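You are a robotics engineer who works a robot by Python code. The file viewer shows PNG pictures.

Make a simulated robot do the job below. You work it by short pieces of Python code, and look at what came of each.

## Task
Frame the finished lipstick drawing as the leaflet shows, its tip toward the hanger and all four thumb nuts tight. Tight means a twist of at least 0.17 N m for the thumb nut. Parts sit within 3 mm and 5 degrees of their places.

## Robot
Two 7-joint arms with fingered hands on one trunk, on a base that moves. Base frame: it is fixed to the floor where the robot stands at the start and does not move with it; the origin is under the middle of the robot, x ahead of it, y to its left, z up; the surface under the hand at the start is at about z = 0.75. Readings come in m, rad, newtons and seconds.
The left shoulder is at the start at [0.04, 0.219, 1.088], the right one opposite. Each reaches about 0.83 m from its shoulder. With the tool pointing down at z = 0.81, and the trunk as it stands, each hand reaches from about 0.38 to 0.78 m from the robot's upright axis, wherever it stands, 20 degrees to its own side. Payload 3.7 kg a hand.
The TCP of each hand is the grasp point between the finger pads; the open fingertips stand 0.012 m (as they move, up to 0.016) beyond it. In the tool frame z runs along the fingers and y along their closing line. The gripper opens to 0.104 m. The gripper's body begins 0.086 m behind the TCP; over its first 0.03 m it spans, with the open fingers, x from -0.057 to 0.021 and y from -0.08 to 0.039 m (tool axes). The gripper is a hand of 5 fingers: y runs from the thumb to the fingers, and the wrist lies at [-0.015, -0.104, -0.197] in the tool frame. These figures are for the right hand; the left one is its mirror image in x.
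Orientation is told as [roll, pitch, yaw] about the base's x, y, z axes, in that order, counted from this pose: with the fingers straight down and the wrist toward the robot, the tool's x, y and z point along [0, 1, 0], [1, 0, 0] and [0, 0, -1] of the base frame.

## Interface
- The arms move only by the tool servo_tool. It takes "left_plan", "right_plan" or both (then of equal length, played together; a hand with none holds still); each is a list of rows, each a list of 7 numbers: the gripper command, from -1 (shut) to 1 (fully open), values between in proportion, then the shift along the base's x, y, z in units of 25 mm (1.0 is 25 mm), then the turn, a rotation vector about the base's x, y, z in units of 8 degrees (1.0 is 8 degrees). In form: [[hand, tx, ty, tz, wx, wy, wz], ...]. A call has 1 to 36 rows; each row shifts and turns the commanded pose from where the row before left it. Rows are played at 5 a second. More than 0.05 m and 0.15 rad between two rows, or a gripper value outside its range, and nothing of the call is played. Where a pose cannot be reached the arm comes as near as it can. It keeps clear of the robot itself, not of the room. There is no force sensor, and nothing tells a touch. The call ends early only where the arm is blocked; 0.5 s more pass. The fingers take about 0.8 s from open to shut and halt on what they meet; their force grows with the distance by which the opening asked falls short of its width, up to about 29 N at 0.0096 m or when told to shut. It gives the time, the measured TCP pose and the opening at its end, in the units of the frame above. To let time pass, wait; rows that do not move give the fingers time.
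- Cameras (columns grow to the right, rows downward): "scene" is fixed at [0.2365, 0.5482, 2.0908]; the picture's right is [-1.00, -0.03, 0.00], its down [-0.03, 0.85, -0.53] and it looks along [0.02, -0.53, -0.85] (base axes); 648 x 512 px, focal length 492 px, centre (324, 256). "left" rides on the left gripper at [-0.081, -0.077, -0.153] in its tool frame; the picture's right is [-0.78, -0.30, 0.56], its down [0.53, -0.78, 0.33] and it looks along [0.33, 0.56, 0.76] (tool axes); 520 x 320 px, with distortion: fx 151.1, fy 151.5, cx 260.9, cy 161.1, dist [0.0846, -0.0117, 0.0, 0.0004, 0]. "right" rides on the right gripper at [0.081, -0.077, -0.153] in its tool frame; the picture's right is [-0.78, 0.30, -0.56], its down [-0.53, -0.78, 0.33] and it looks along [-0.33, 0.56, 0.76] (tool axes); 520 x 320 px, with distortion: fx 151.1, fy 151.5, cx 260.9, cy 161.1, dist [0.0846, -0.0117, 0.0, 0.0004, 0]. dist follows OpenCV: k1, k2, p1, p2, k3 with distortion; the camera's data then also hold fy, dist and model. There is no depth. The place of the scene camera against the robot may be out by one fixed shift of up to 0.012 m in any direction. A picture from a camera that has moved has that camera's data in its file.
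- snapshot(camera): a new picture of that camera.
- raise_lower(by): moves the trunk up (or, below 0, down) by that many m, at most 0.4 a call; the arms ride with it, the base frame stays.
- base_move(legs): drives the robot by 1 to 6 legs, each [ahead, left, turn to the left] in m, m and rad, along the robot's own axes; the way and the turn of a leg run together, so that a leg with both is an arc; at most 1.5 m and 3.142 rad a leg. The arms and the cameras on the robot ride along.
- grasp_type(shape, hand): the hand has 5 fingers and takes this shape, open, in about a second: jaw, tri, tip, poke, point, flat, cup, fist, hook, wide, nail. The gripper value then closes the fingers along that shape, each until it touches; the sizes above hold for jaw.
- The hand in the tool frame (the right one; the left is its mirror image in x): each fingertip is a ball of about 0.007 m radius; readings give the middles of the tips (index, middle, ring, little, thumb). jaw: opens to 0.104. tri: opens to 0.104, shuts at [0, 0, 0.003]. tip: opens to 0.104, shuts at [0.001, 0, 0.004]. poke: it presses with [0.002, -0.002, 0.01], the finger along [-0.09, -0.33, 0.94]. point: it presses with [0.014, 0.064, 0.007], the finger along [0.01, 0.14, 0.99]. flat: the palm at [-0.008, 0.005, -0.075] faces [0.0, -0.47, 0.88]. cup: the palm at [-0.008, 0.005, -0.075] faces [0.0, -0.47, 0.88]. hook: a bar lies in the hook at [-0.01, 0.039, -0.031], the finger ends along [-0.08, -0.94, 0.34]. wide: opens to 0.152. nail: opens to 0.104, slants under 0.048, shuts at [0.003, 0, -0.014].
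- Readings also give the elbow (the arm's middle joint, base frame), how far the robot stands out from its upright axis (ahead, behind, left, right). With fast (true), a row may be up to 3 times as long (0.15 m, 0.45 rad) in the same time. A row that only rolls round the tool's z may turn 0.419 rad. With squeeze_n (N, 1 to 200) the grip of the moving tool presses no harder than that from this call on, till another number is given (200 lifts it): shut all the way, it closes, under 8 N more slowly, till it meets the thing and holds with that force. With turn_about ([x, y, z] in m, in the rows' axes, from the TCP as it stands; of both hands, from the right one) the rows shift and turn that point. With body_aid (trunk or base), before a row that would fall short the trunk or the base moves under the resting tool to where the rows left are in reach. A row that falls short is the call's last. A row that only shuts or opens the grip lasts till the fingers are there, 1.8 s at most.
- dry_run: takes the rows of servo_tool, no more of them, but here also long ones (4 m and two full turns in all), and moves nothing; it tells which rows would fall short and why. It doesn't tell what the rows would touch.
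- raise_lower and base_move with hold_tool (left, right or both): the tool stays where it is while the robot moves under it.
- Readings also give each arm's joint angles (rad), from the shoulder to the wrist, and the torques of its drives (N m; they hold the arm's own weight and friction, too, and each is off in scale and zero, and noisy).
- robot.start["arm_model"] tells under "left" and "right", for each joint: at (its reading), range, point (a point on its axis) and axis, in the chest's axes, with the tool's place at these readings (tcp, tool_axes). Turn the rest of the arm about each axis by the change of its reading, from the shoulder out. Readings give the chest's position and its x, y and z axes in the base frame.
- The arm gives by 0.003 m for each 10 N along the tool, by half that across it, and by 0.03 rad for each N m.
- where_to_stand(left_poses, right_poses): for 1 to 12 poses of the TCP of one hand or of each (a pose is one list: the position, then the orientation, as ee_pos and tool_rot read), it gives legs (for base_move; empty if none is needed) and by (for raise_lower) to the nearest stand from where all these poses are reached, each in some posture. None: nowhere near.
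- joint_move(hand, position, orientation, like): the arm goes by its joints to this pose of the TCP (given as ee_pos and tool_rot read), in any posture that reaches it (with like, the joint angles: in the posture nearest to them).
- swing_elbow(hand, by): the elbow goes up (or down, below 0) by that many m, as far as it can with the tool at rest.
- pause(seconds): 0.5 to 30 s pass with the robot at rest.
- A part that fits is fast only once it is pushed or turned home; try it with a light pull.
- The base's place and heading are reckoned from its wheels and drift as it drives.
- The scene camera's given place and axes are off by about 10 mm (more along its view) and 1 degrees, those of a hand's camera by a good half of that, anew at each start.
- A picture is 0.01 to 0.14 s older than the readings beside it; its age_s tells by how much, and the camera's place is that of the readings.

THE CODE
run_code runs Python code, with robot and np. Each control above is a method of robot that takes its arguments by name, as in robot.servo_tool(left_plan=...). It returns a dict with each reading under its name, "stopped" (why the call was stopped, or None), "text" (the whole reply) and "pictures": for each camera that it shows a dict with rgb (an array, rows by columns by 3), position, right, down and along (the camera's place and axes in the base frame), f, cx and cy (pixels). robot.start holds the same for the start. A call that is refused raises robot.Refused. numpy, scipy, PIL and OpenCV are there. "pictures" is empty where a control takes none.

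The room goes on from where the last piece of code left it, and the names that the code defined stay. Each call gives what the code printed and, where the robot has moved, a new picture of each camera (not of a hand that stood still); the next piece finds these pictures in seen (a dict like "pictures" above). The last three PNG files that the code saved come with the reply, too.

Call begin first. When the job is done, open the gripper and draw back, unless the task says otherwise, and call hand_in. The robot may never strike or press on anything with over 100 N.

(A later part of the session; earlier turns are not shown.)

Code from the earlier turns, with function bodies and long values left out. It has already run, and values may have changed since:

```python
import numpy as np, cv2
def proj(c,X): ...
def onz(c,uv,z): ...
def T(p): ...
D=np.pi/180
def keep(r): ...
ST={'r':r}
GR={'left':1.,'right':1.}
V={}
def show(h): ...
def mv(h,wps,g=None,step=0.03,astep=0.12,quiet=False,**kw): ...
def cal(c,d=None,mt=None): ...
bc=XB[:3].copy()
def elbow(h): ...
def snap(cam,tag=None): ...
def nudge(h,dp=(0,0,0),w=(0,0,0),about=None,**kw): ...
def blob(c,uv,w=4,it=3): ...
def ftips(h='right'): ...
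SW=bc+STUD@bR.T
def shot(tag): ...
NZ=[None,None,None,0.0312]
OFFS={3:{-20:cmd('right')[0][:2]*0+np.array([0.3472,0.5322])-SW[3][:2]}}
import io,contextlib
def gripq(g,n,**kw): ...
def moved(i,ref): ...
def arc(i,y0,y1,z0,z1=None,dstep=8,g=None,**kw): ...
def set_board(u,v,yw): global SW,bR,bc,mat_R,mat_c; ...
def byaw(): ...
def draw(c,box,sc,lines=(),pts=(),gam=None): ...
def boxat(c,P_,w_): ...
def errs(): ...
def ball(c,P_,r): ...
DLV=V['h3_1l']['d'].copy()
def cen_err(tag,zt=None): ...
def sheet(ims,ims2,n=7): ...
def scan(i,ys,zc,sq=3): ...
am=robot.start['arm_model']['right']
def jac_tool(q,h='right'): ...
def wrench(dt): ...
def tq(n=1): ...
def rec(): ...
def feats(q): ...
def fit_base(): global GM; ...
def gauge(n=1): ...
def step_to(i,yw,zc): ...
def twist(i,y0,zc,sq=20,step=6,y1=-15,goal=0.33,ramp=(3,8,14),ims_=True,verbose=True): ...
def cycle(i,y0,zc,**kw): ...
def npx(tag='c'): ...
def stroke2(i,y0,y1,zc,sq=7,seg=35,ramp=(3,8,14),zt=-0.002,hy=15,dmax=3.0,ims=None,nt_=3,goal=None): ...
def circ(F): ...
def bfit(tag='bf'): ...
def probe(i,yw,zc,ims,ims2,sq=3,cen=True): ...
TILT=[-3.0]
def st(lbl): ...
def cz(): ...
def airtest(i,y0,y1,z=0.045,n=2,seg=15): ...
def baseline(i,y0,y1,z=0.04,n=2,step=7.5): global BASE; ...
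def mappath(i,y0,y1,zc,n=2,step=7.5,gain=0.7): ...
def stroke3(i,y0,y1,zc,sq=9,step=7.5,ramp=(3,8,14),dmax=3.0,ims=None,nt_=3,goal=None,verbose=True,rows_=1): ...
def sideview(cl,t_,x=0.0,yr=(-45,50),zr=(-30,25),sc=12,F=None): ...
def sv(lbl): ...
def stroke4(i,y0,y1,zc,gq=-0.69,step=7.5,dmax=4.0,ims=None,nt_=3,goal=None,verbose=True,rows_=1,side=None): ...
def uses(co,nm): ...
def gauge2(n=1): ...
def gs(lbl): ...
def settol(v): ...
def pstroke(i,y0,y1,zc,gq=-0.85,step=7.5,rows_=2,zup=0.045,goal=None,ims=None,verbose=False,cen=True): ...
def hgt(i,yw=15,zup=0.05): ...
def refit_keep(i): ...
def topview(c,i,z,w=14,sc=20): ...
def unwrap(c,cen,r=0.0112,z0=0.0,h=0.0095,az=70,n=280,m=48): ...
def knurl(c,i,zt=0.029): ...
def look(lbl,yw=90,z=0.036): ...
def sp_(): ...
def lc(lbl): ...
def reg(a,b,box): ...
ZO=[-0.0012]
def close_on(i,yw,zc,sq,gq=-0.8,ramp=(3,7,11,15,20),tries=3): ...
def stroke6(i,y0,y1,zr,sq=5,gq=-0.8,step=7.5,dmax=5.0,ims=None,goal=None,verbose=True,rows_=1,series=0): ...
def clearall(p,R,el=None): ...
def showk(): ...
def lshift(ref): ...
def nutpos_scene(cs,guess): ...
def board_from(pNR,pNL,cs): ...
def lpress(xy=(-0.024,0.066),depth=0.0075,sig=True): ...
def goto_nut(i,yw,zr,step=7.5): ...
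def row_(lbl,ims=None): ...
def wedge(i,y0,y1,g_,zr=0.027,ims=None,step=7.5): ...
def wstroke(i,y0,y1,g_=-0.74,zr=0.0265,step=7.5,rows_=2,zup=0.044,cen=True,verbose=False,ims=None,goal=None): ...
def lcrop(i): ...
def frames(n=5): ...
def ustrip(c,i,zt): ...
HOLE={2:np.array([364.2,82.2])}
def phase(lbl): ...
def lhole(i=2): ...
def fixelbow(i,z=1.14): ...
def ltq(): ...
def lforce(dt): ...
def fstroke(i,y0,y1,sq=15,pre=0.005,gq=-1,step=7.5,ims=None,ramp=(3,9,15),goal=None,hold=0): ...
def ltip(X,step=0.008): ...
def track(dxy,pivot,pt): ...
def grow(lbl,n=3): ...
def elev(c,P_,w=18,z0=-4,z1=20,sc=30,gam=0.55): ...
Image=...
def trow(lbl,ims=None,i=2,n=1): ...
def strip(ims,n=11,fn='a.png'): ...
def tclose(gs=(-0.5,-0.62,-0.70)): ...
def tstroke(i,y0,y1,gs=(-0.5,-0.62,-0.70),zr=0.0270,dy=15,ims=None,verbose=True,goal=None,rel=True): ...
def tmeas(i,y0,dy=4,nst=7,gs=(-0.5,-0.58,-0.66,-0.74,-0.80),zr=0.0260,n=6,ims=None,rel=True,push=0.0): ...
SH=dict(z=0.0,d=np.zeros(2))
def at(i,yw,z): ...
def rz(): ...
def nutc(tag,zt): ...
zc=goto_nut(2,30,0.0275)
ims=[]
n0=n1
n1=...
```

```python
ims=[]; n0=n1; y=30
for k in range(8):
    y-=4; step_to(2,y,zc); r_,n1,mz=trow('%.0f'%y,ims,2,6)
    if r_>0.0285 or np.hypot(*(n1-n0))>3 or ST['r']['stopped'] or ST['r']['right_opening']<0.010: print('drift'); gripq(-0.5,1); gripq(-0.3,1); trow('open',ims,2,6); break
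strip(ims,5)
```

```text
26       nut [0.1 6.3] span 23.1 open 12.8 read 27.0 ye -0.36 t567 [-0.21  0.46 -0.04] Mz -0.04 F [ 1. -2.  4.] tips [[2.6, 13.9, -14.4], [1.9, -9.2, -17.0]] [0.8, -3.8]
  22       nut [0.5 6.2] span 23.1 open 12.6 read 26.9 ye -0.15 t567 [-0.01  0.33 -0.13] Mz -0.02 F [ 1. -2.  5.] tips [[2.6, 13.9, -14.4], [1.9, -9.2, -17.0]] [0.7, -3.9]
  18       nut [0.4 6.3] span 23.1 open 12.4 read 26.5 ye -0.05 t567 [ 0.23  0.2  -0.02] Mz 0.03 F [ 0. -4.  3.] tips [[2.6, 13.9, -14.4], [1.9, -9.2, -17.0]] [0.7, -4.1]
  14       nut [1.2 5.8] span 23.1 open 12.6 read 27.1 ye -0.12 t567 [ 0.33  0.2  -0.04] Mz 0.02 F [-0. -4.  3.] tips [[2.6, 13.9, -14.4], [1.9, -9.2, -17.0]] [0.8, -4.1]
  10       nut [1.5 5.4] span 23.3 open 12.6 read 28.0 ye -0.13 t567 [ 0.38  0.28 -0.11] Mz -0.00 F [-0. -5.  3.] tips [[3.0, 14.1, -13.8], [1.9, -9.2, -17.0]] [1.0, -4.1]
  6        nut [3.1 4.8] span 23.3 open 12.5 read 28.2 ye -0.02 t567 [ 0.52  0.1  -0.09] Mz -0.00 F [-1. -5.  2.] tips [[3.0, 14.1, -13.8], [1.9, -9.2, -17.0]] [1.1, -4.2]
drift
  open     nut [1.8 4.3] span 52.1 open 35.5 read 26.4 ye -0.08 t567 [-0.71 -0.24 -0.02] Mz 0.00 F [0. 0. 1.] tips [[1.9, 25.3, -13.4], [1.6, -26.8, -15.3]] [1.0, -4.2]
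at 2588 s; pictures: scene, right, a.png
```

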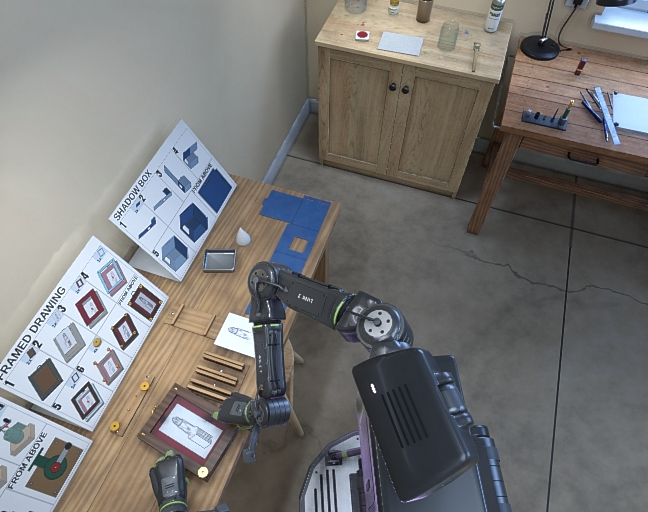

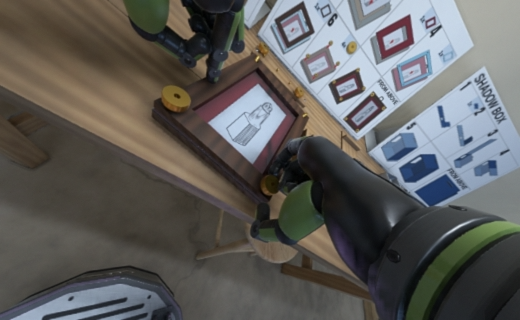

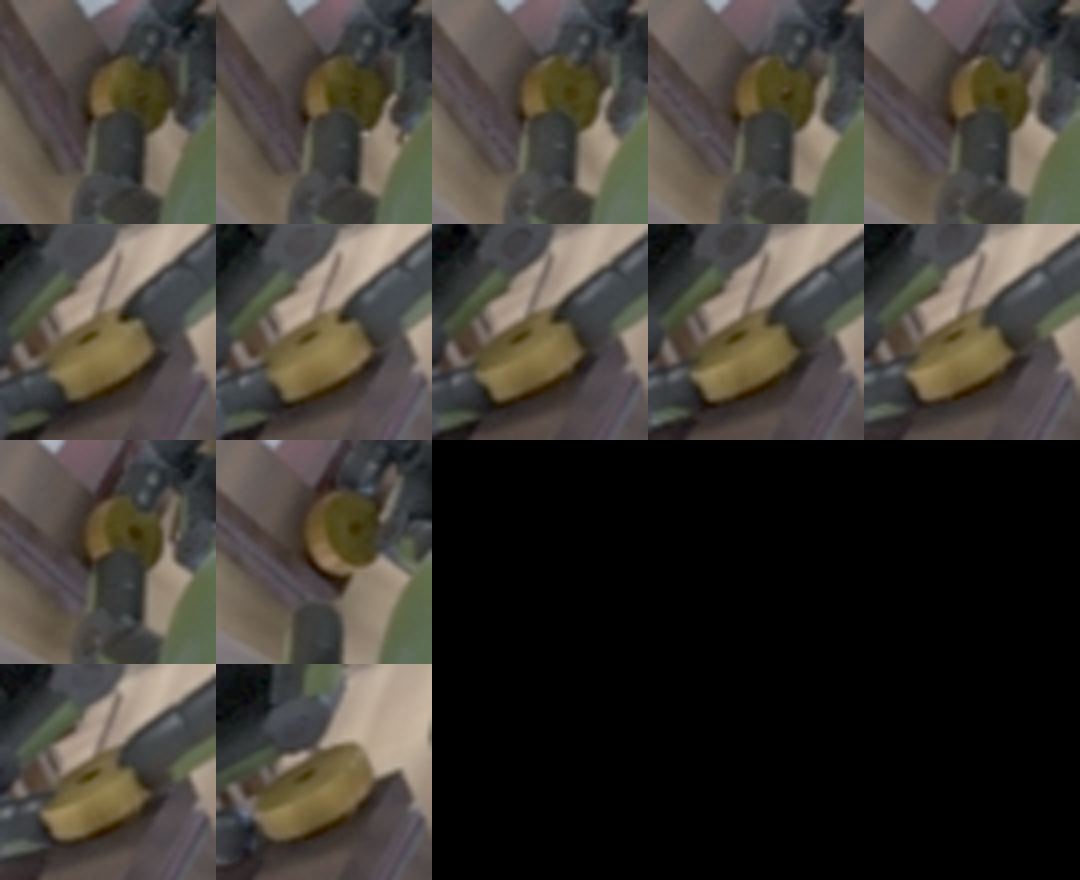

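```python
def nstroke(i,y0,y1,gs=(-0.5,-0.58,-0.65,-0.72),zr=0.0265,dy=15,ims=None,verbose=True,goal=None,rel=True,n=2):
    t_0=ST['r']['time_s']
    if GR['right']<-0.45: gripq(-0.5,1); gripq(-0.3,1)
    zc=goto_nut(i,y0,zr); shot('ref'); gripq(-0.42,1); tclose(gs); keep(robot.pause(seconds=0.5))
    buf=io.StringIO(); why='end'; M=[]; SP=[]; RD=[]
    def sp(): F=ftips()*1000; return F[0,1]-F[4,1]
    with contextlib.redirect_stdout(buf):
        r_,n0,mz=trow('%.0f'%y0,ims,i,n); y=y0
        if r_>0.030 or sp()<21: why='badgrip'
        while y>y1+0.1 and why=='end':
            y2=max(y-dy,y1); arc(i,y,y2,zc,dstep=7.6); y=y2
            r_,n1,mz=trow('%.0f'%y,ims,i,n); M.append(mz); SP.append(sp()); RD.append(r_*1000)
            if r_>0.030 or np.hypot(*(n1-n0))>4.5 or ST['r']['stopped'] or sp()<21: why='drift'
            elif goal and len(M)>1 and np.mean(M[-2:])>goal: why='goal'
    if rel or why in('drift','badgrip'): gripq(-0.5,1); gripq(-0.3,1)
    d_,q_=moved(i,'refl')
    print(why,'Mz',np.round(M,2).tolist(),'span',np.round(SP,0).tolist(),'read',np.round(RD,0).tolist(),'moved %.1f %.2f'%(d_,q_),'elbow z %.2f'%elbow('right')[2],'%.0f s'%(ST['r']['time_s']-t_0))
    if verbose or why in('drift','badgrip'): print(buf.getvalue(),end='')
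    return why,np.array(M),d_
ims=[]
for k in range(3):
    why,M,d_=nstroke(2,52.5,-15,ims=ims)
    if why!='end' or d_>2.5: break
strip(ims,6)
```

```text
end Mz [-0.01, -0.08, 0.01, 0.04, 0.04] span [30.0, 30.0, 30.0, 30.0, 30.0] read [26.0, 27.0, 27.0, 26.0, 27.0] moved 8.1 0.25 elbow z 1.05 20 s
  52       nut [99. 99.] span 30.4 open 14.4 read 26.1 ye -0.11 t567 [-0.6   0.17  0.03] Mz -0.00 F [ 0. -0.  0.] tips [[2.9, 15.4, -13.1], [3.3, -15.0, -15.2]] [11.3, -0.1]
  38       nut [99. 99.] span 30.4 open 14.4 read 26.2 ye -0.17 t567 [-0.66 -0.04 -0.01] Mz -0.01 F [-0. -0. -1.] tips [[2.9, 15.4, -13.1], [3.3, -15.0, -15.2]] [3.0, -6.7]
  22       nut [99. 99.] span 30.4 open 14.4 read 26.8 ye -0.08 t567 [-0.76 -0.09 -0.08] Mz -0.08 F [-0. -0.  0.] tips [[2.9, 15.4, -13.1], [3.3, -15.0, -15.2]] [7.0, -6.7]
  8        nut [99. 99.] span 30.4 open 14.4 read 26.7 ye -0.20 t567 [-0.79 -0.3   0.01] Mz 0.01 F [-0.  1.  1.] tips [[2.9, 15.4, -13.1], [3.3, -15.0, -15.2]] [4.2, -7.3]
  -8       nut [99. 99.] span 30.4 open 14.4 read 25.6 ye -0.22 t567 [-0.71 -0.31 -0.01] Mz 0.04 F [-0.  0.  1.] tips [[2.9, 15.4, -13.1], [3.3, -15.0, -15.2]] [-4.4, -5.8]
  -15      nut [99. 99.] span 30.4 open 14.4 read 27.0 ye -0.00 t567 [-0.64 -0.42 -0.04] Mz 0.04 F [-0. -0. -0.] tips [[2.9, 15.4, -13.1], [3.3, -15.0, -15.2]] [-5.0, -6.2]
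at 2608 s; pictures: scene, right, left, a.png
```

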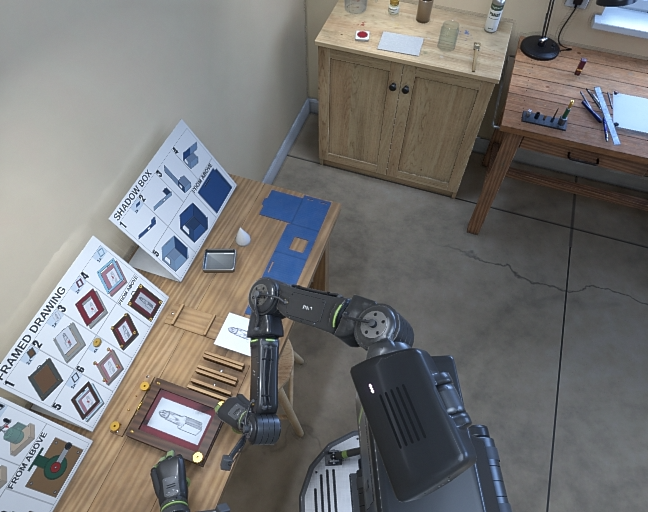

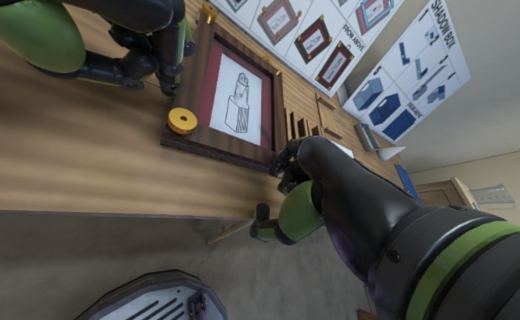

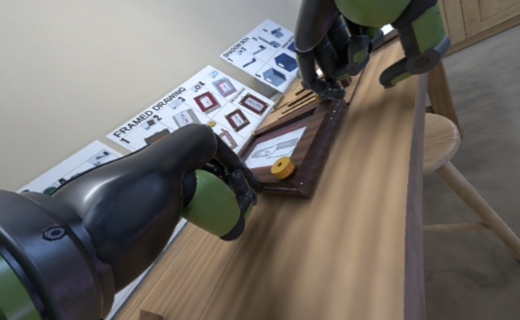

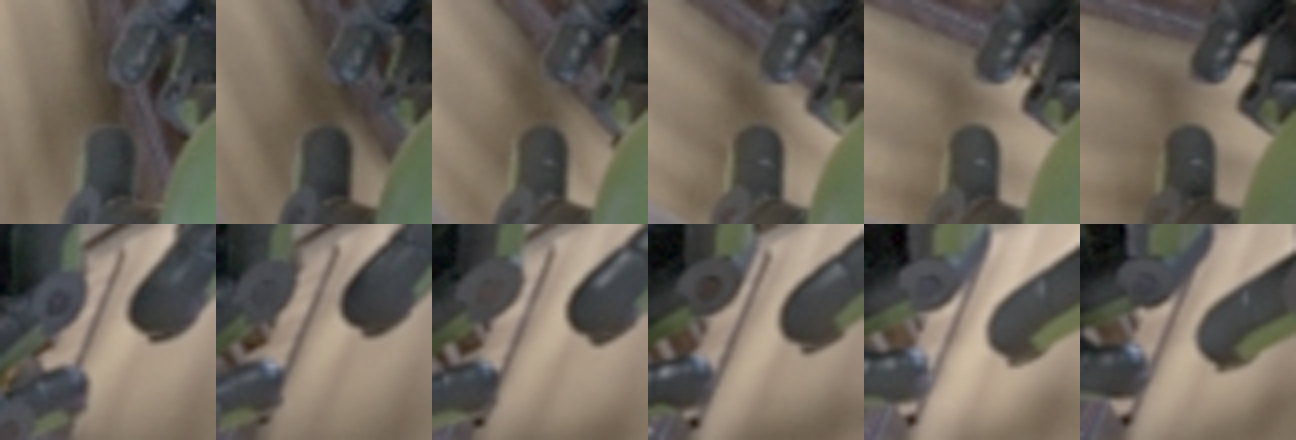

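```python
nudge('right',(0,0,0.04),step=0.008)
show('left'); show('right')
shot('ref')
for c in ['scene','left','right']:
    r=robot.snapshot(camera=c); im=r['pictures'][c]['rgb']
    if c=='scene': Image.fromarray(im[340:512,70:290]).resize((220*6,172*6),Image.LANCZOS).save('/tmp/now_scene.png')
    else: Image.fromarray(im).resize((im.shape[1]*3,im.shape[0]*3),Image.LANCZOS).save('/tmp/now_%s.png'%c)
```

```text
left p [0.4291 0.5233 0.782 ] rpy [  2.8 -29.2 -49.1] err [ 1.1  1.7 -1.6 -0.   0.1  0.1] open 0.0002 q [ 0.91  0.3  -1.38  1.12  2.21 -0.44 -1.41] t 2609.3
right p [0.347  0.3891 0.8138] rpy [ -0.1  -1.7 -15.1] err [-1.7  0.6  0.1 -0.2 -0.2 -0.1] open 0.0353 q [ 1.12  0.63 -1.73  2.11  0.52 -1.86  2.26] t 2609.3
at 2609 s; pictures: scene, right, now_scene.png, now_left.png, now_right.png
```

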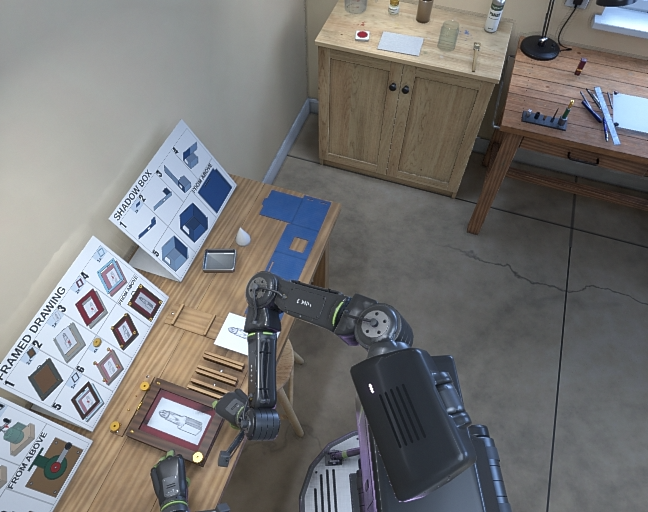

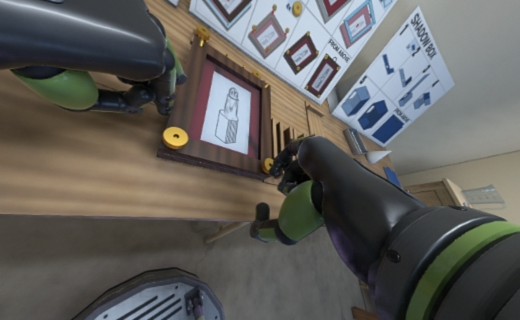

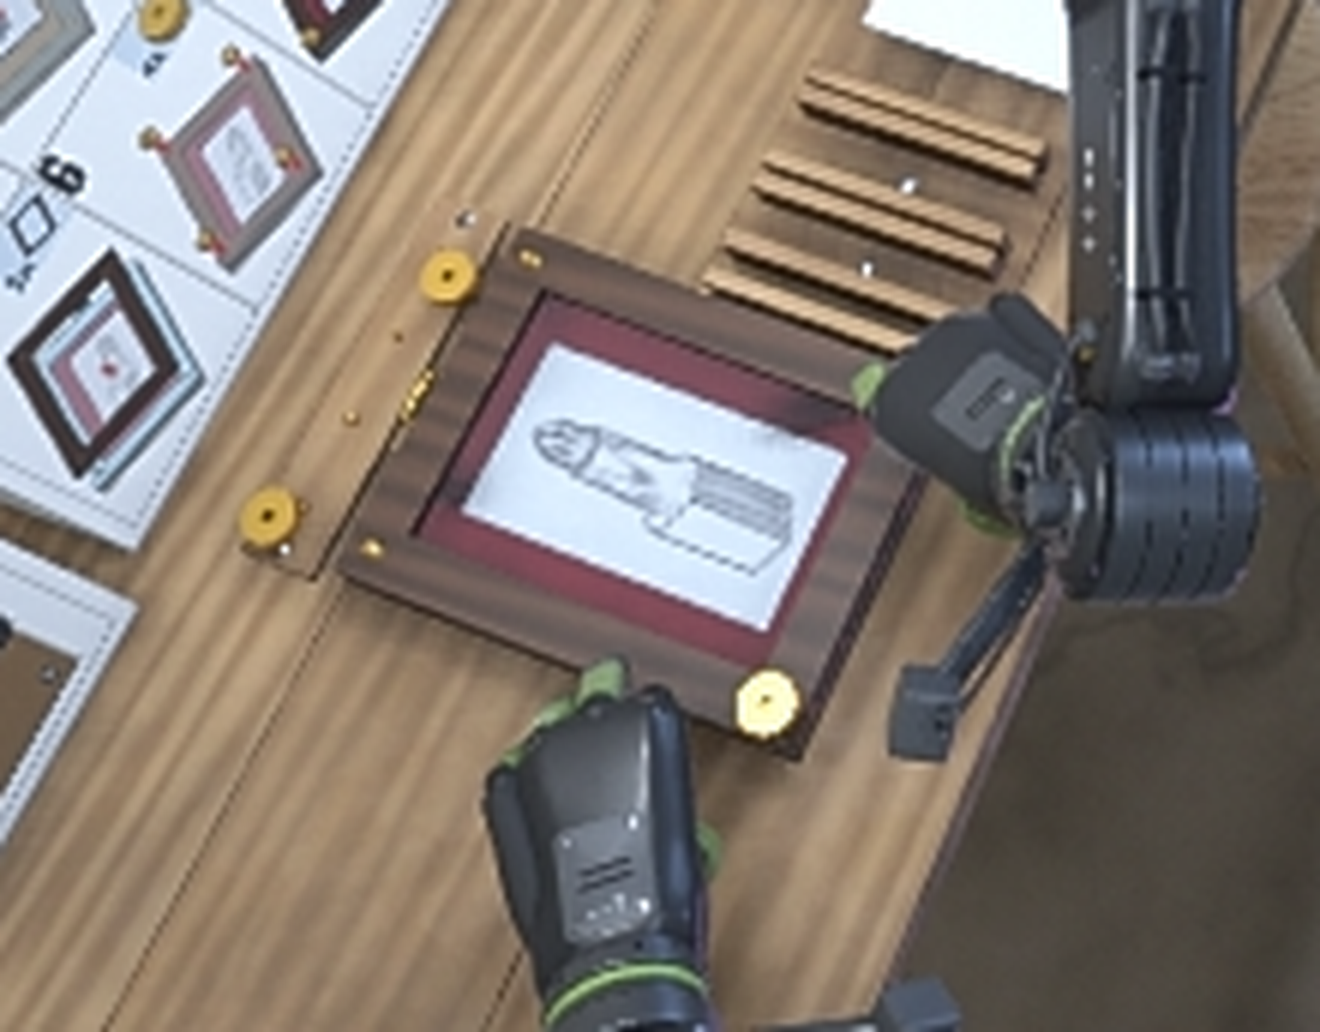

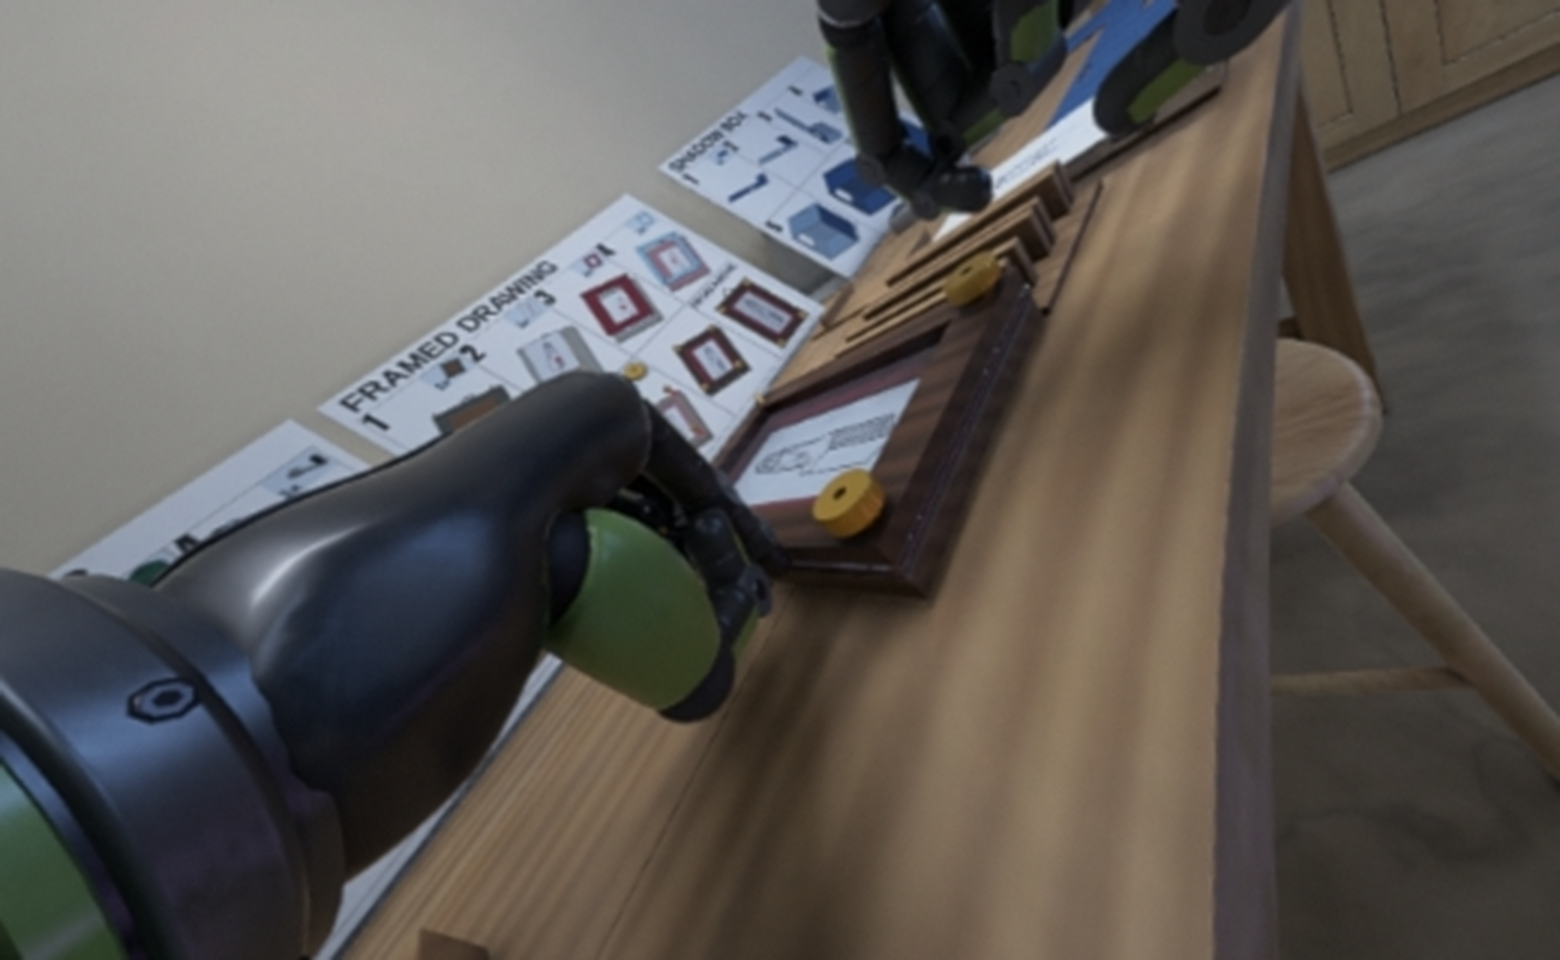

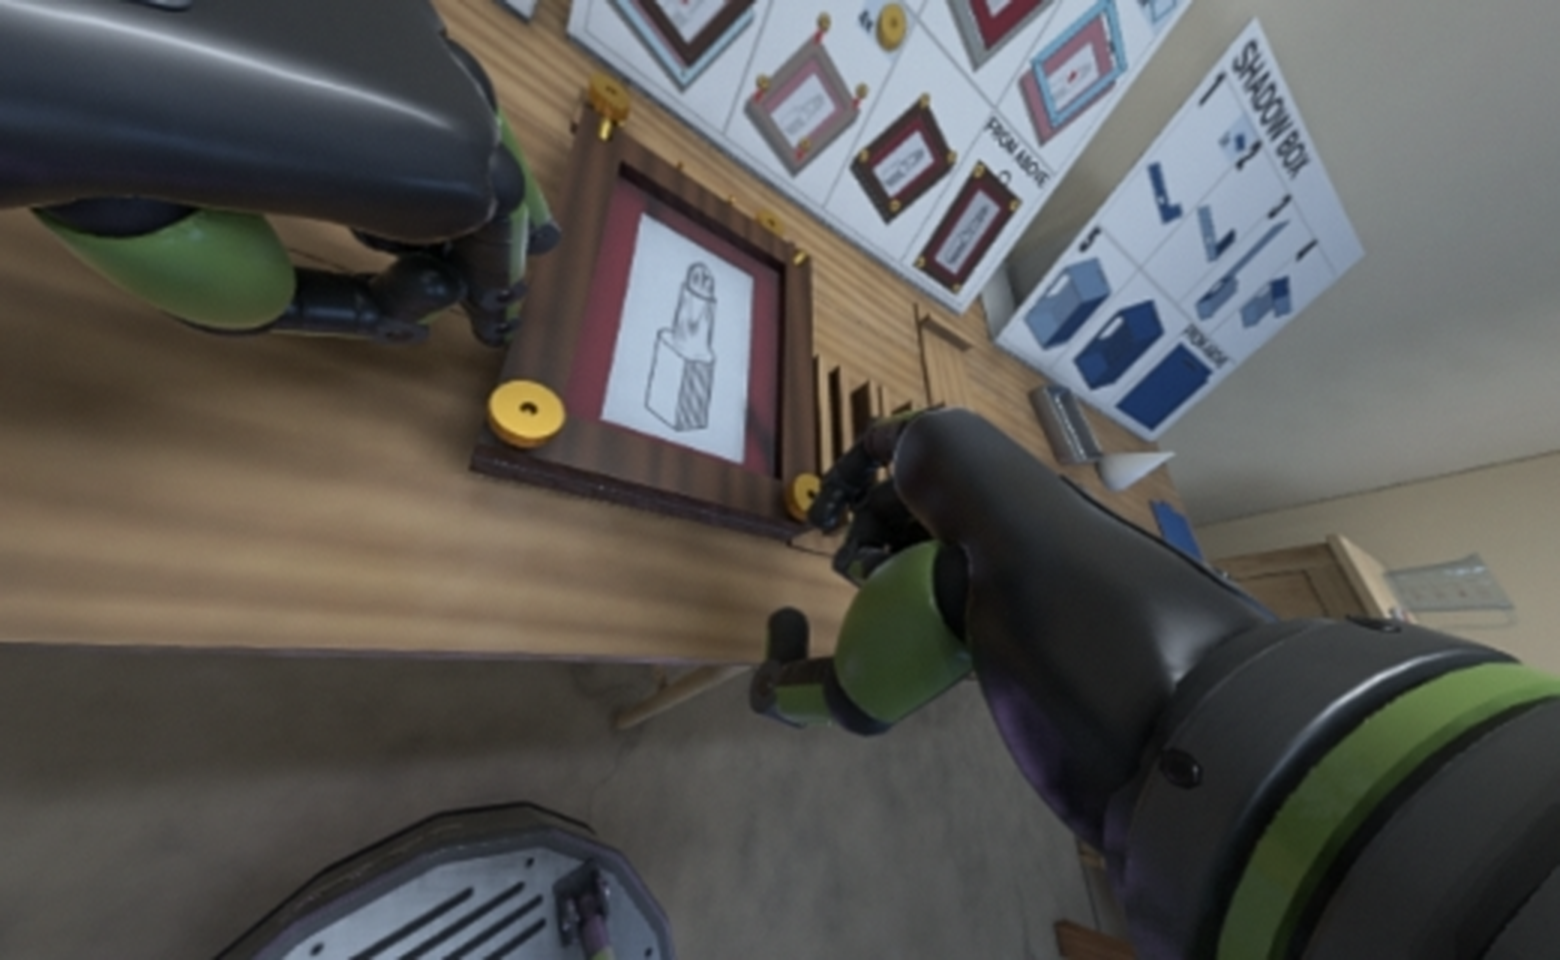

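```python
nudge('left',(0,0.004,0.0),step=0.004); nudge('left',(0,0,0.025),step=0.006)
snap('scene','s'); cs=cal('s')
X=np.array([np.ravel(onz(cs,[np.array(u)-0.5],bc[2]+z))[:3] for u,z in (((70+767/6,340+703/6),0.028),((70+372/6,340+548/6),0.020),((70+530/6,340+259/6),0.020))]); print(X)
d=X[1]-X[0]; yw_=np.arctan2(d[1],d[0]); cen_=(X[0]+X[2])/2; print(cen_,yw_/D)
set_board(cen_[0],cen_[1],yw_); bfit(); bfit(); print(bc,byaw()/D,SW)
```

```text
[[0.3912 0.5018 0.7941]
 [0.5794 0.514  0.7861]
 [0.589  0.3811 0.7861]]
[0.4901 0.4414 0.7901] 3.725373108409549
   board [490.2 441. ] yaw 3.57 n [46] med 0.23
   studs moved [[0.4, -0.7], [0.0, -0.7], [-0.0, -0.2], [0.4, -0.2]]
   board [490.2 441. ] yaw 3.58 n [46] med 0.23
   studs moved [[-0.0, 0.0], [0.0, 0.0], [0.0, -0.0], [-0.0, -0.0]]
[0.4902 0.441  0.7661] 3.575009771514963 [[0.5815 0.5143 0.7661]
 [0.59   0.3796 0.7661]
 [0.3989 0.3676 0.7661]
 [0.3905 0.5024 0.7661]]
at 2611 s; pictures: scene, left
```

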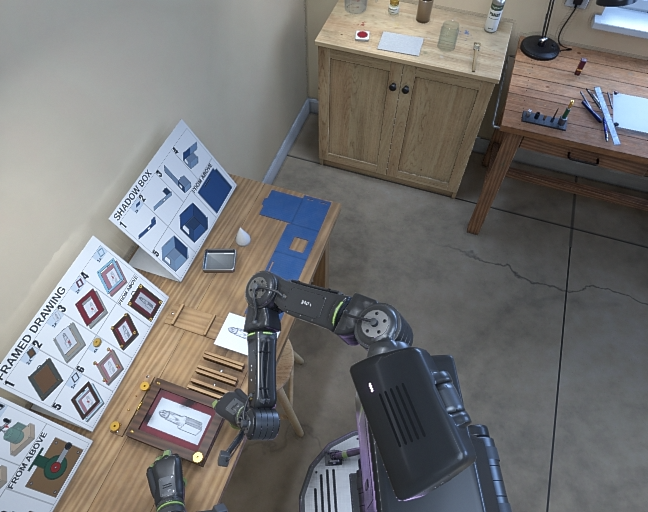

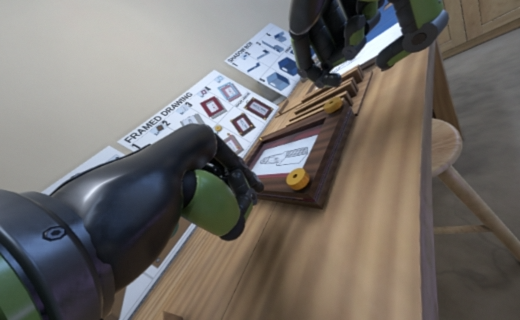

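```python
lpress(xy=(-0.024,0.066),depth=0.0105)
nudge('right',(0,0,0.012),step=0.006)
keep(robot.grasp_type(shape='tip',hand='right')); GR['right']=1; SH['z']=0.0; SH['d']=np.zeros(2)
gripq(-0.3,2,squeeze_n=30)
m_=np.mean(list(OFFS[2].values()),0); print(m_)
for kk in OFFS[2]: OFFS[2][kk]=OFFS[2][kk]-m_+np.array([0.001,-0.002])
mv('right',[at(2,-15,0.06)],step=0.012,quiet=True); fixelbow(2)
mv('right',[at(2,15,0.046)],step=0.006,quiet=True,g=-0.3); snap('right','c'); print(cen_err('c',0.046+ZO[0]-NZ[2])); show('right')
am=robot.start['arm_model']['right']; print([np.round(j['range'],2).tolist() for j in (am['joints'] if 'joints' in am else am)] if not isinstance(am,str) else am)
```

```text
l1 cmd z 808.6 err [ 0.   1.4 -0.7] tip on board [-56.4  88.1  35.3] tip in tool [-3.1 -0.4  2.9] tq [13.5  0.2  6.7  5.   0.   0.6  0.2]
[ 33.7 -20.  -15.3]
l2 cmd z 796.3 err [ 1.1  1.1 -3.8] tip on board [-23.7  63.4  22.5] tip in tool [-3.1 -0.4  2.9] tq [13.8 -3.   6.3  5.   0.2  0.2  0.1]
l4 cmd z 782.3 err [2.6 2.  5.5] tip on board [-22.2  70.1  16.6] tip in tool [-1.9 -1.6  2.7] tq [ 6.8 -2.  -1.3  1.9 -0.7 -0.6  0. ]
[ 0.0043 -0.0055]
   elbow [0.348 0.064 1.139] err [-0.7  0.3  0.8] [ 1.38  0.9  -2.    2.14  0.41 -1.26  1.84] 1188.3
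(array([ 0.0027, -0.0035]), np.int32(329))
right p [0.3982 0.3665 0.8121] rpy [ 0.1 -1.7 14.7] err [-1.8  0.8 -0.   0.2 -0.1 -0.3] open 0.0355 q [ 1.36  0.89 -2.    2.13  0.39 -1.25  1.85] t 2624.2
Traceback (most recent call last):
  File "code363", line 9, in <module>
    am=robot.start['arm_model']['right']; print([np.round(j['range'],2).tolist() for j in (am['joints'] if 'joints' in am else am)] if not isinstance(am,str) else am)
                                                          ~^^^^^^^^^
TypeError: string indices must be integers, not 'str'
at 2624 s; pictures: scene, right, left, a.png
```

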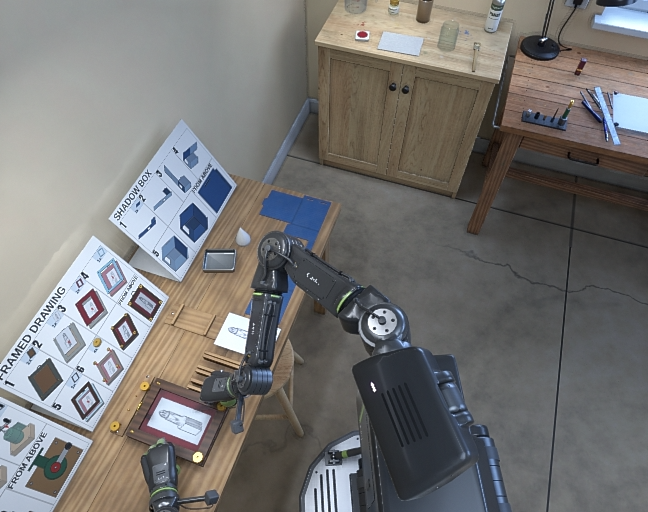

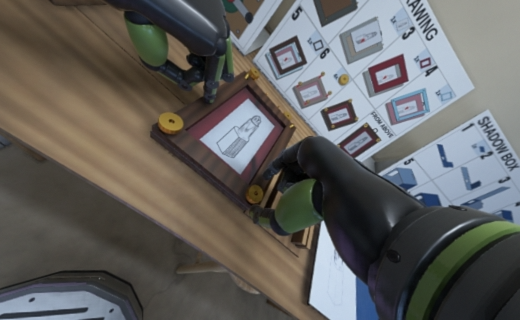

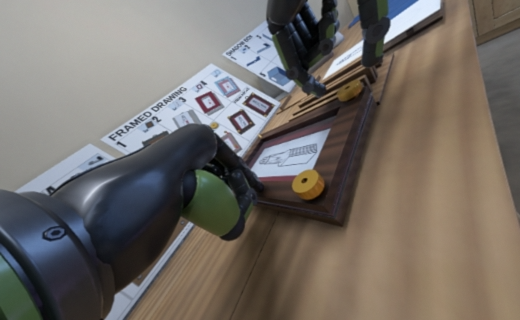

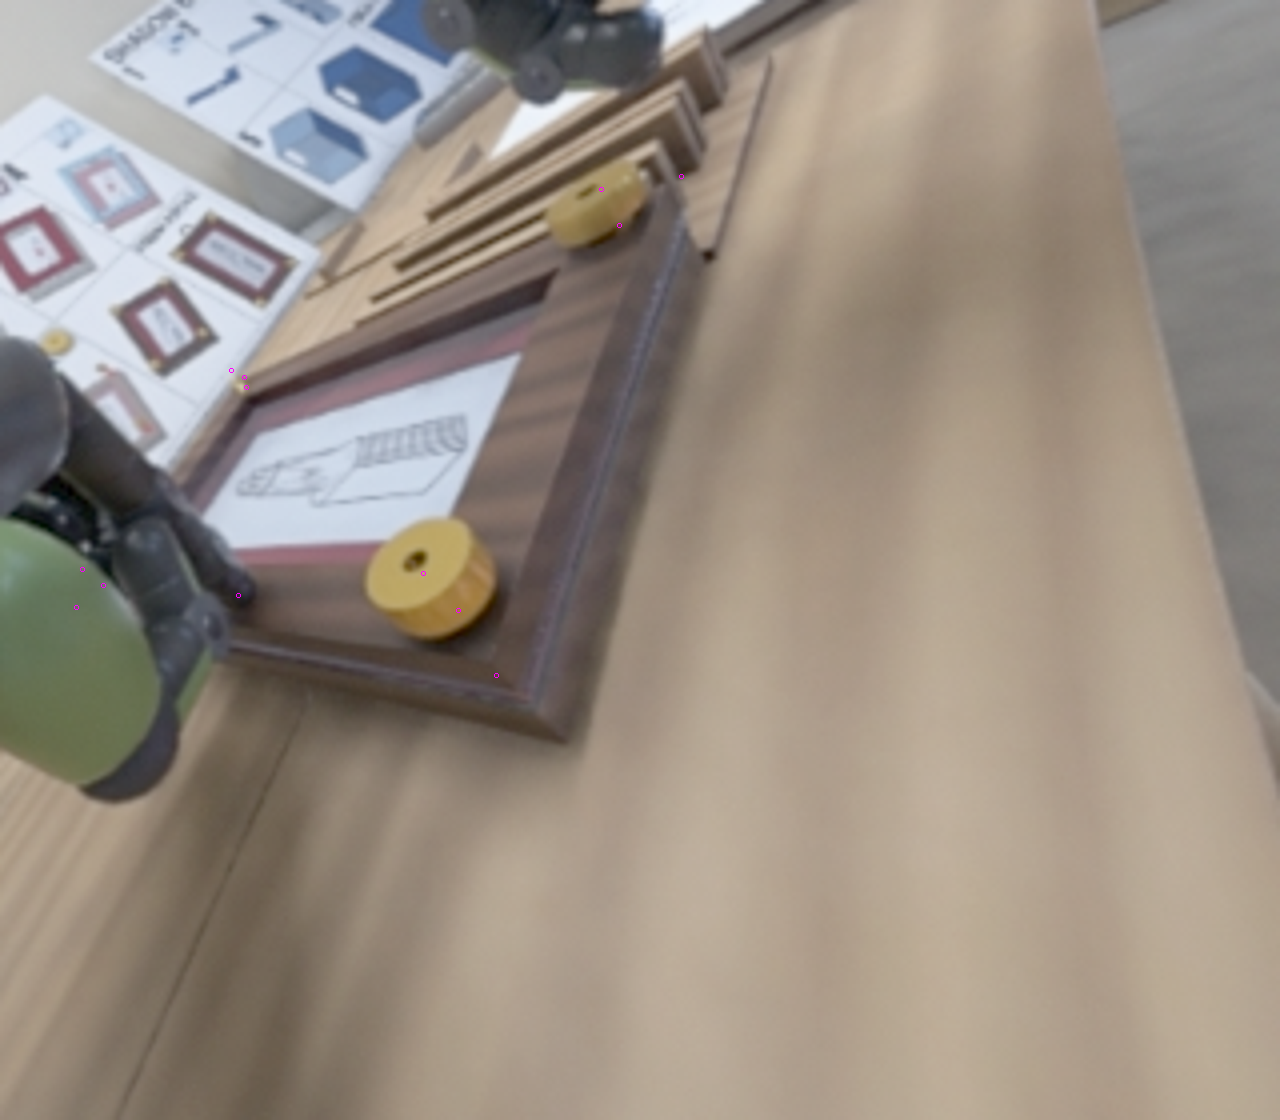

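```python
am=robot.start['arm_model']['right']; print({k:(np.round(v,2).tolist() if k in('range',) else None) for k,v in am.items()} if 'range' in am else [(k,v.get('range')) for k,v in am.items() if isinstance(v,dict)])
zc=goto_nut(2,52.5,0.0295); mappath(2,52.5,-15,zc,n=1)
arc(2,-15,60,zc+0.002)
for y in np.arange(52.5,-16,-7.5):
    step_to(2,y,zc); print(y,'cz %.1f'%cz(),'err',np.round(errs()[0],1),np.round(ST['r']['right_joint angles'],2))
```

```text
{'at': None, 'range': [[-1.15, 2.97], [-0.4, 2.57], [-2.57, 2.57], [0.03, 2.51], [-2.86, 2.86], [-2.01, 2.01], [-3.0, 3.0]], 'point': None, 'axis': None, 'slides': None, 'tcp': None, 'tool_axes': None}
e [[0.6, 0.4, -0.7, -0.2, 2.5, 1.6, 0.4, 0.4, -0.2, 0.2], [-0.2, -0.2, -1.2, -1.3, -1.1, -1.1, 0.3, -0.0, 0.6, 0.2]] ez [0.3, 0.3, 1.0, -0.2, 0.3, 1.0, 1.5, 0.9, 1.0, 1.5]
{52.5: [1.4, -4.4], 45.0: [1.0, -5.0], 37.5: [1.4, -5.3], 30.0: [2.0, -5.3], 22.5: [2.8, -5.2], 15.0: [2.8, -4.6], 7.5: [2.0, -4.4], 0.0: [1.5, -3.6], -7.5: [1.6, -3.2], -15.0: [1.7, -2.8]}
52.5 cz 1186.0 err [1.2 0.7 0.5] [ 1.39  1.04 -2.06  2.01  0.42 -0.61  1.19]
45.0 cz 1186.0 err [0.4 0.8 0.1] [ 1.32  1.04 -2.    2.05  0.36 -0.74  1.33]
37.5 cz 1186.2 err [0.7 0.6 0.7] [ 1.3   1.02 -1.97  2.07  0.33 -0.87  1.46]
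30.0 cz 1186.3 err [0.  2.2 1. ] [ 1.26  0.99 -1.93  2.09  0.31 -1.    1.58]
22.5 cz 1186.2 err [0.7 1.4 0.4] [ 1.22  0.95 -1.9   2.09  0.31 -1.13  1.68]
15.0 cz 1181.5 err [0.8 0.6 0.3] [ 1.24  0.91 -1.91  2.1   0.34 -1.25  1.8 ]
7.5 cz 1181.5 err [0.1 2.5 1.1] [ 1.22  0.87 -1.87  2.09  0.38 -1.37  1.89]
0.0 cz 1181.5 err [0.1 2.3 0.1] [ 1.2   0.82 -1.83  2.07  0.42 -1.48  1.98]
-7.5 cz 1181.5 err [-0.1  2.6  0.3] [ 1.17  0.78 -1.79  2.04  0.46 -1.58  2.07]
-15.0 cz 1184.7 err [2.5 1.9 0.8] [ 1.15  0.73 -1.77  1.99  0.5  -1.66  2.17]
at 2646 s; pictures: scene, right
```

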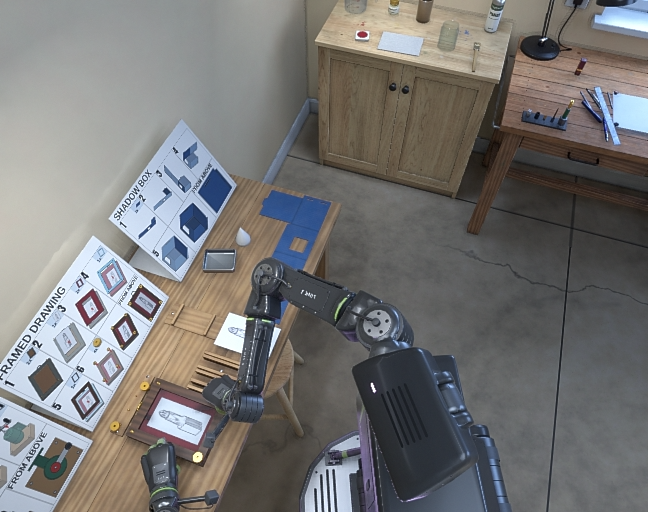

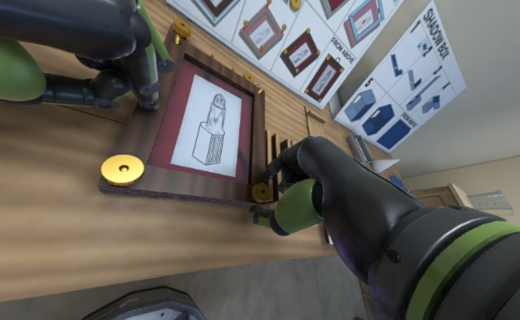

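```python
def span(): F=ftips()*1000; return F[0,1]-F[4,1]
def rel(): gripq(-0.5,1); gripq(-0.3,1)
def tstroke(i,y0,y1,gs=(-0.5,-0.57,-0.64,-0.70),g2=(),zr=0.0270,push=0.002,dy=15,ims=None,verbose=True,goal=None,n=2,keepshut=False):
    t_0=ST['r']['time_s']
    if GR['right']<-0.45: rel()
    zc=goto_nut(i,y0,zr); shot('ref'); n0=npx()[0]; gripq(-0.42,1); why='end'; M=[]; SP=[]; RD=[]; CZ=[]; y=y0
    def bad(n1): return rz()>0.030 or np.hypot(*(n1-n0))>4.5 or ST['r']['stopped'] or span()<22
    for g_ in gs:
        gripq(g_,1)
        if bad(npx()[0]): why='badgrip'; break
    if why=='end' and push: zc-=push; step_to(i,y0,zc)
    for g_ in g2:
        if why!='end': break
        gripq(g_,1)
        if bad(npx()[0]): why='badgrip'
    buf=io.StringIO()
    with contextlib.redirect_stdout(buf):
        r_,n1,mz=trow('%.0f'%y0,ims,i,n); M.append(mz)
        if bad(n1): why='badgrip'
        while y>y1+0.1 and why=='end':
            y2=max(y-dy,y1); arc(i,y,y2,zc,dstep=7.6); y=y2; CZ.append(cz())
            r_,n1,mz=trow('%.0f'%y,ims,i,n); M.append(mz); SP.append(span()); RD.append(r_*1000)
            if bad(n1): why='drift'
            elif goal and len(M)>2 and np.mean(M[-2:])>goal: why='goal'
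    if not keepshut or why in('drift','badgrip'): rel()
    d_,q_=moved(i,'refl')
    print(why,'Mz',np.round(M,2).tolist(),'span',np.round(SP).astype(int).tolist(),'read',np.round(RD).astype(int).tolist(),'cz',np.round(np.array(CZ)-1180).astype(int).tolist(),'moved %.1f %.2f'%(d_,q_),'elbow z %.2f'%elbow('right')[2],'%.0f s'%(ST['r']['time_s']-t_0))
    if verbose or why in('drift','badgrip'): print(buf.getvalue(),end='')
    return why,np.array(M),(d_ if q_>0.6 else 99)
ims=[]
for k in range(2):
    why,M,d_=tstroke(2,52.5,-7.5,ims=ims)
    if why!='end' or d_>2.5: break
strip(ims,5)
```

```text
drift Mz [-0.04, -0.01, 0.0] span [30, 25] read [28, 37] cz [7, 6] moved 4.0 0.99 elbow z 1.11 15 s
  52       nut [2.7 2.2] span 27.7 open 17.9 read 27.1 ye -0.28 t567 [-0.31  0.03 -0.12] Mz -0.04 F [-1.  0.  7.] tips [[1.1, 15.7, 4.6], [1.0, -12.0, 2.1]] [-1.2, -0.3]
  38       nut [0.9 2.1] span 29.6 open 17.2 read 28.1 ye -0.18 t567 [-0.11 -0.14 -0.15] Mz -0.01 F [-0. -1.  6.] tips [[1.3, 15.7, 4.4], [-0.1, -13.9, 3.1]] [-1.9, -0.2]
  22       nut [ 9.4 -3.4] span 25.2 open 17.1 read 36.7 ye -0.19 t567 [1.   0.9  0.01] Mz 0.00 F [ 2.  2. 20.] tips [[1.0, 12.8, 2.8], [-0.4, -12.4, 2.2]] [-1.9, 0.0]
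at 2661 s; pictures: scene, right, a.png
```

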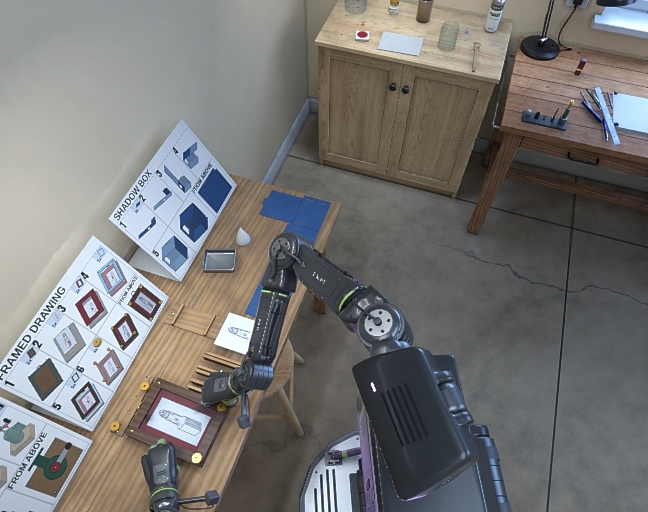

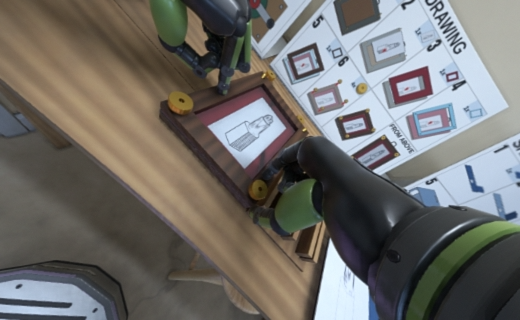

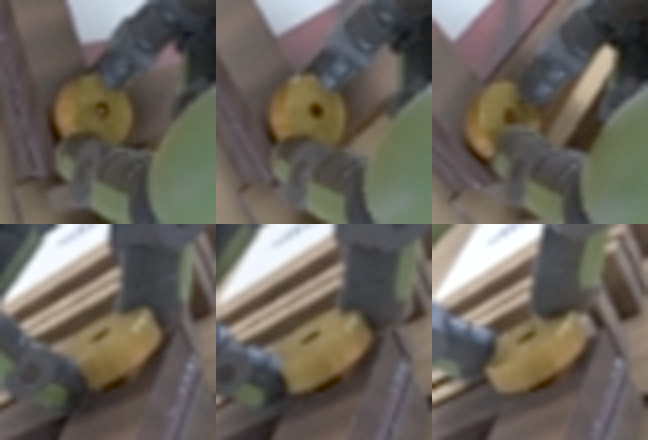

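```python
mv('right',[at(2,22.5,0.05)],step=0.006,quiet=True,g=-0.3); arc(2,22.5,-15,0.05)
snap('left','tl'); V['tl']['d']=DLV.copy(); c=cal('tl'); uv=proj(c,SW[2]+[0,0,0.0285])[0]; HOLE[2]=blob(c,uv,4,it=5)[0]; print(uv,HOLE[2])
ROWS=[]; phase('p0')
im=draw(c,boxat(c,SW[2]+[0,0,0.024],22),14)
Image.fromarray(im).save('/tmp/a.png'); Image.fromarray(np.vstack(ROWS)).save('/tmp/b.png')
```

```text
[347.145   85.3856] [344.9082  81.7778]
    p0 phase -6.3 deg amp 0.38 [345.01  81.97]
at 2666 s; pictures: scene, right, a.png, b.png
```

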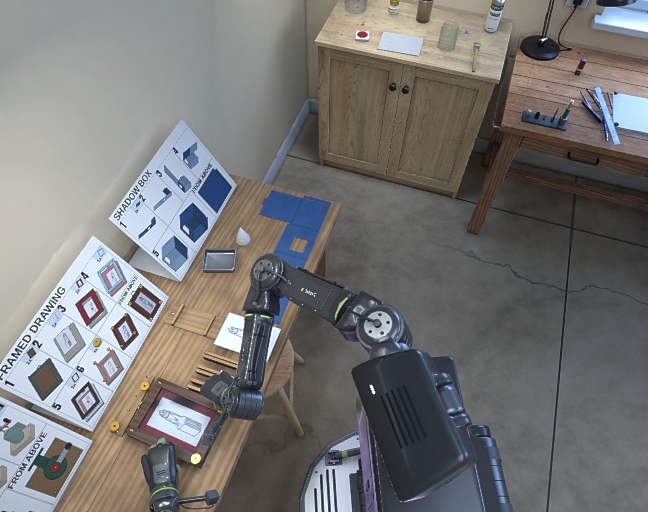

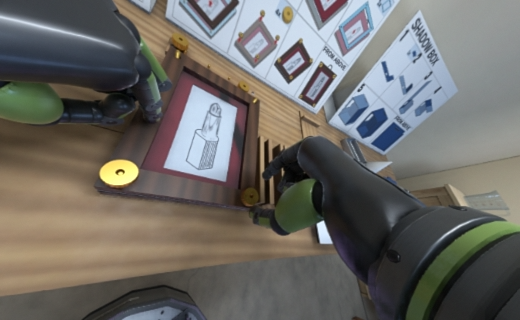

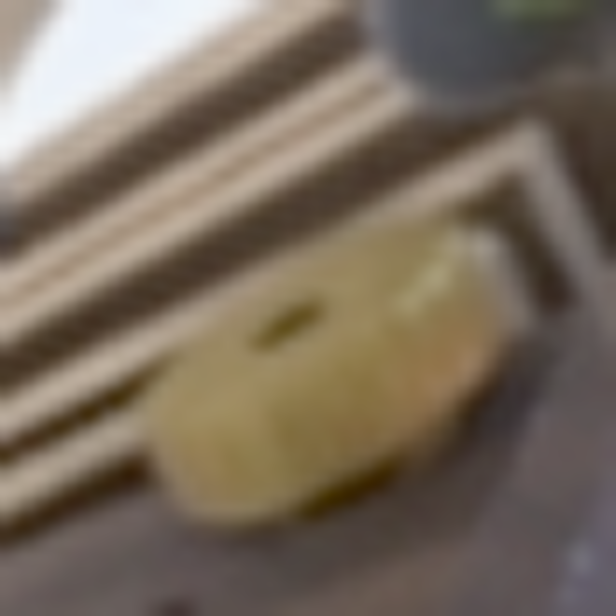

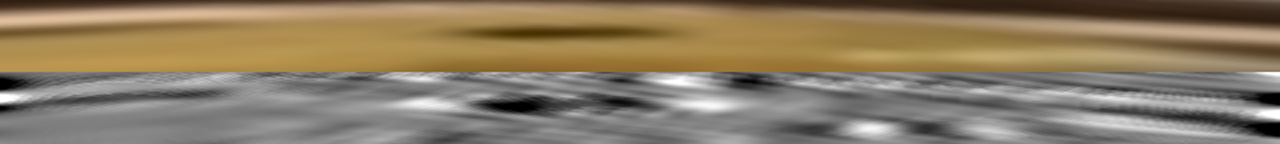

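```python
TILT[0]=-6.0
ims=[]
for k in range(3):
    why,M,d_=tstroke(2,30,-15,gs=(-0.5,-0.57,-0.64),zr=0.0260,push=0.001,ims=ims)
    if why!='end' or d_>2.5: break
strip(ims,4)
```

```text
Traceback (most recent call last):
  File "code367", line 4, in <module>
    why,M,d_=tstroke(2,30,-15,gs=(-0.5,-0.57,-0.64),zr=0.0260,push=0.001,ims=ims)
             ~~~~~~~^^^^^^^^^^^^^^^^^^^^^^^^^^^^^^^^^^^^^^^^^^^^^^^^^^^^^^^^^^^^^
  File "code365", line 6, in tstroke
    zc=goto_nut(i,y0,zr); shot('ref'); n0=npx()[0]; gripq(-0.42,1); why='end'; M=[]; SP=[]; RD=[]; CZ=[]; y=y0
  File "code319", line 10, in goto_nut
    snap('right','c'); e,n_=cen_err('c',zr-NZ[i]); assert 200<n_<450 and np.linalg.norm(e)<0.008,('lost the nut',e,n_)
                                                          ^^^^^^^^^^^^^^^^^^^^^^^^^^^^^^^^^^^^^^
AssertionError: ('lost the nut', array([-0.0011,  0.0001]), np.int32(472))
at 2671 s; pictures: scene, right
```

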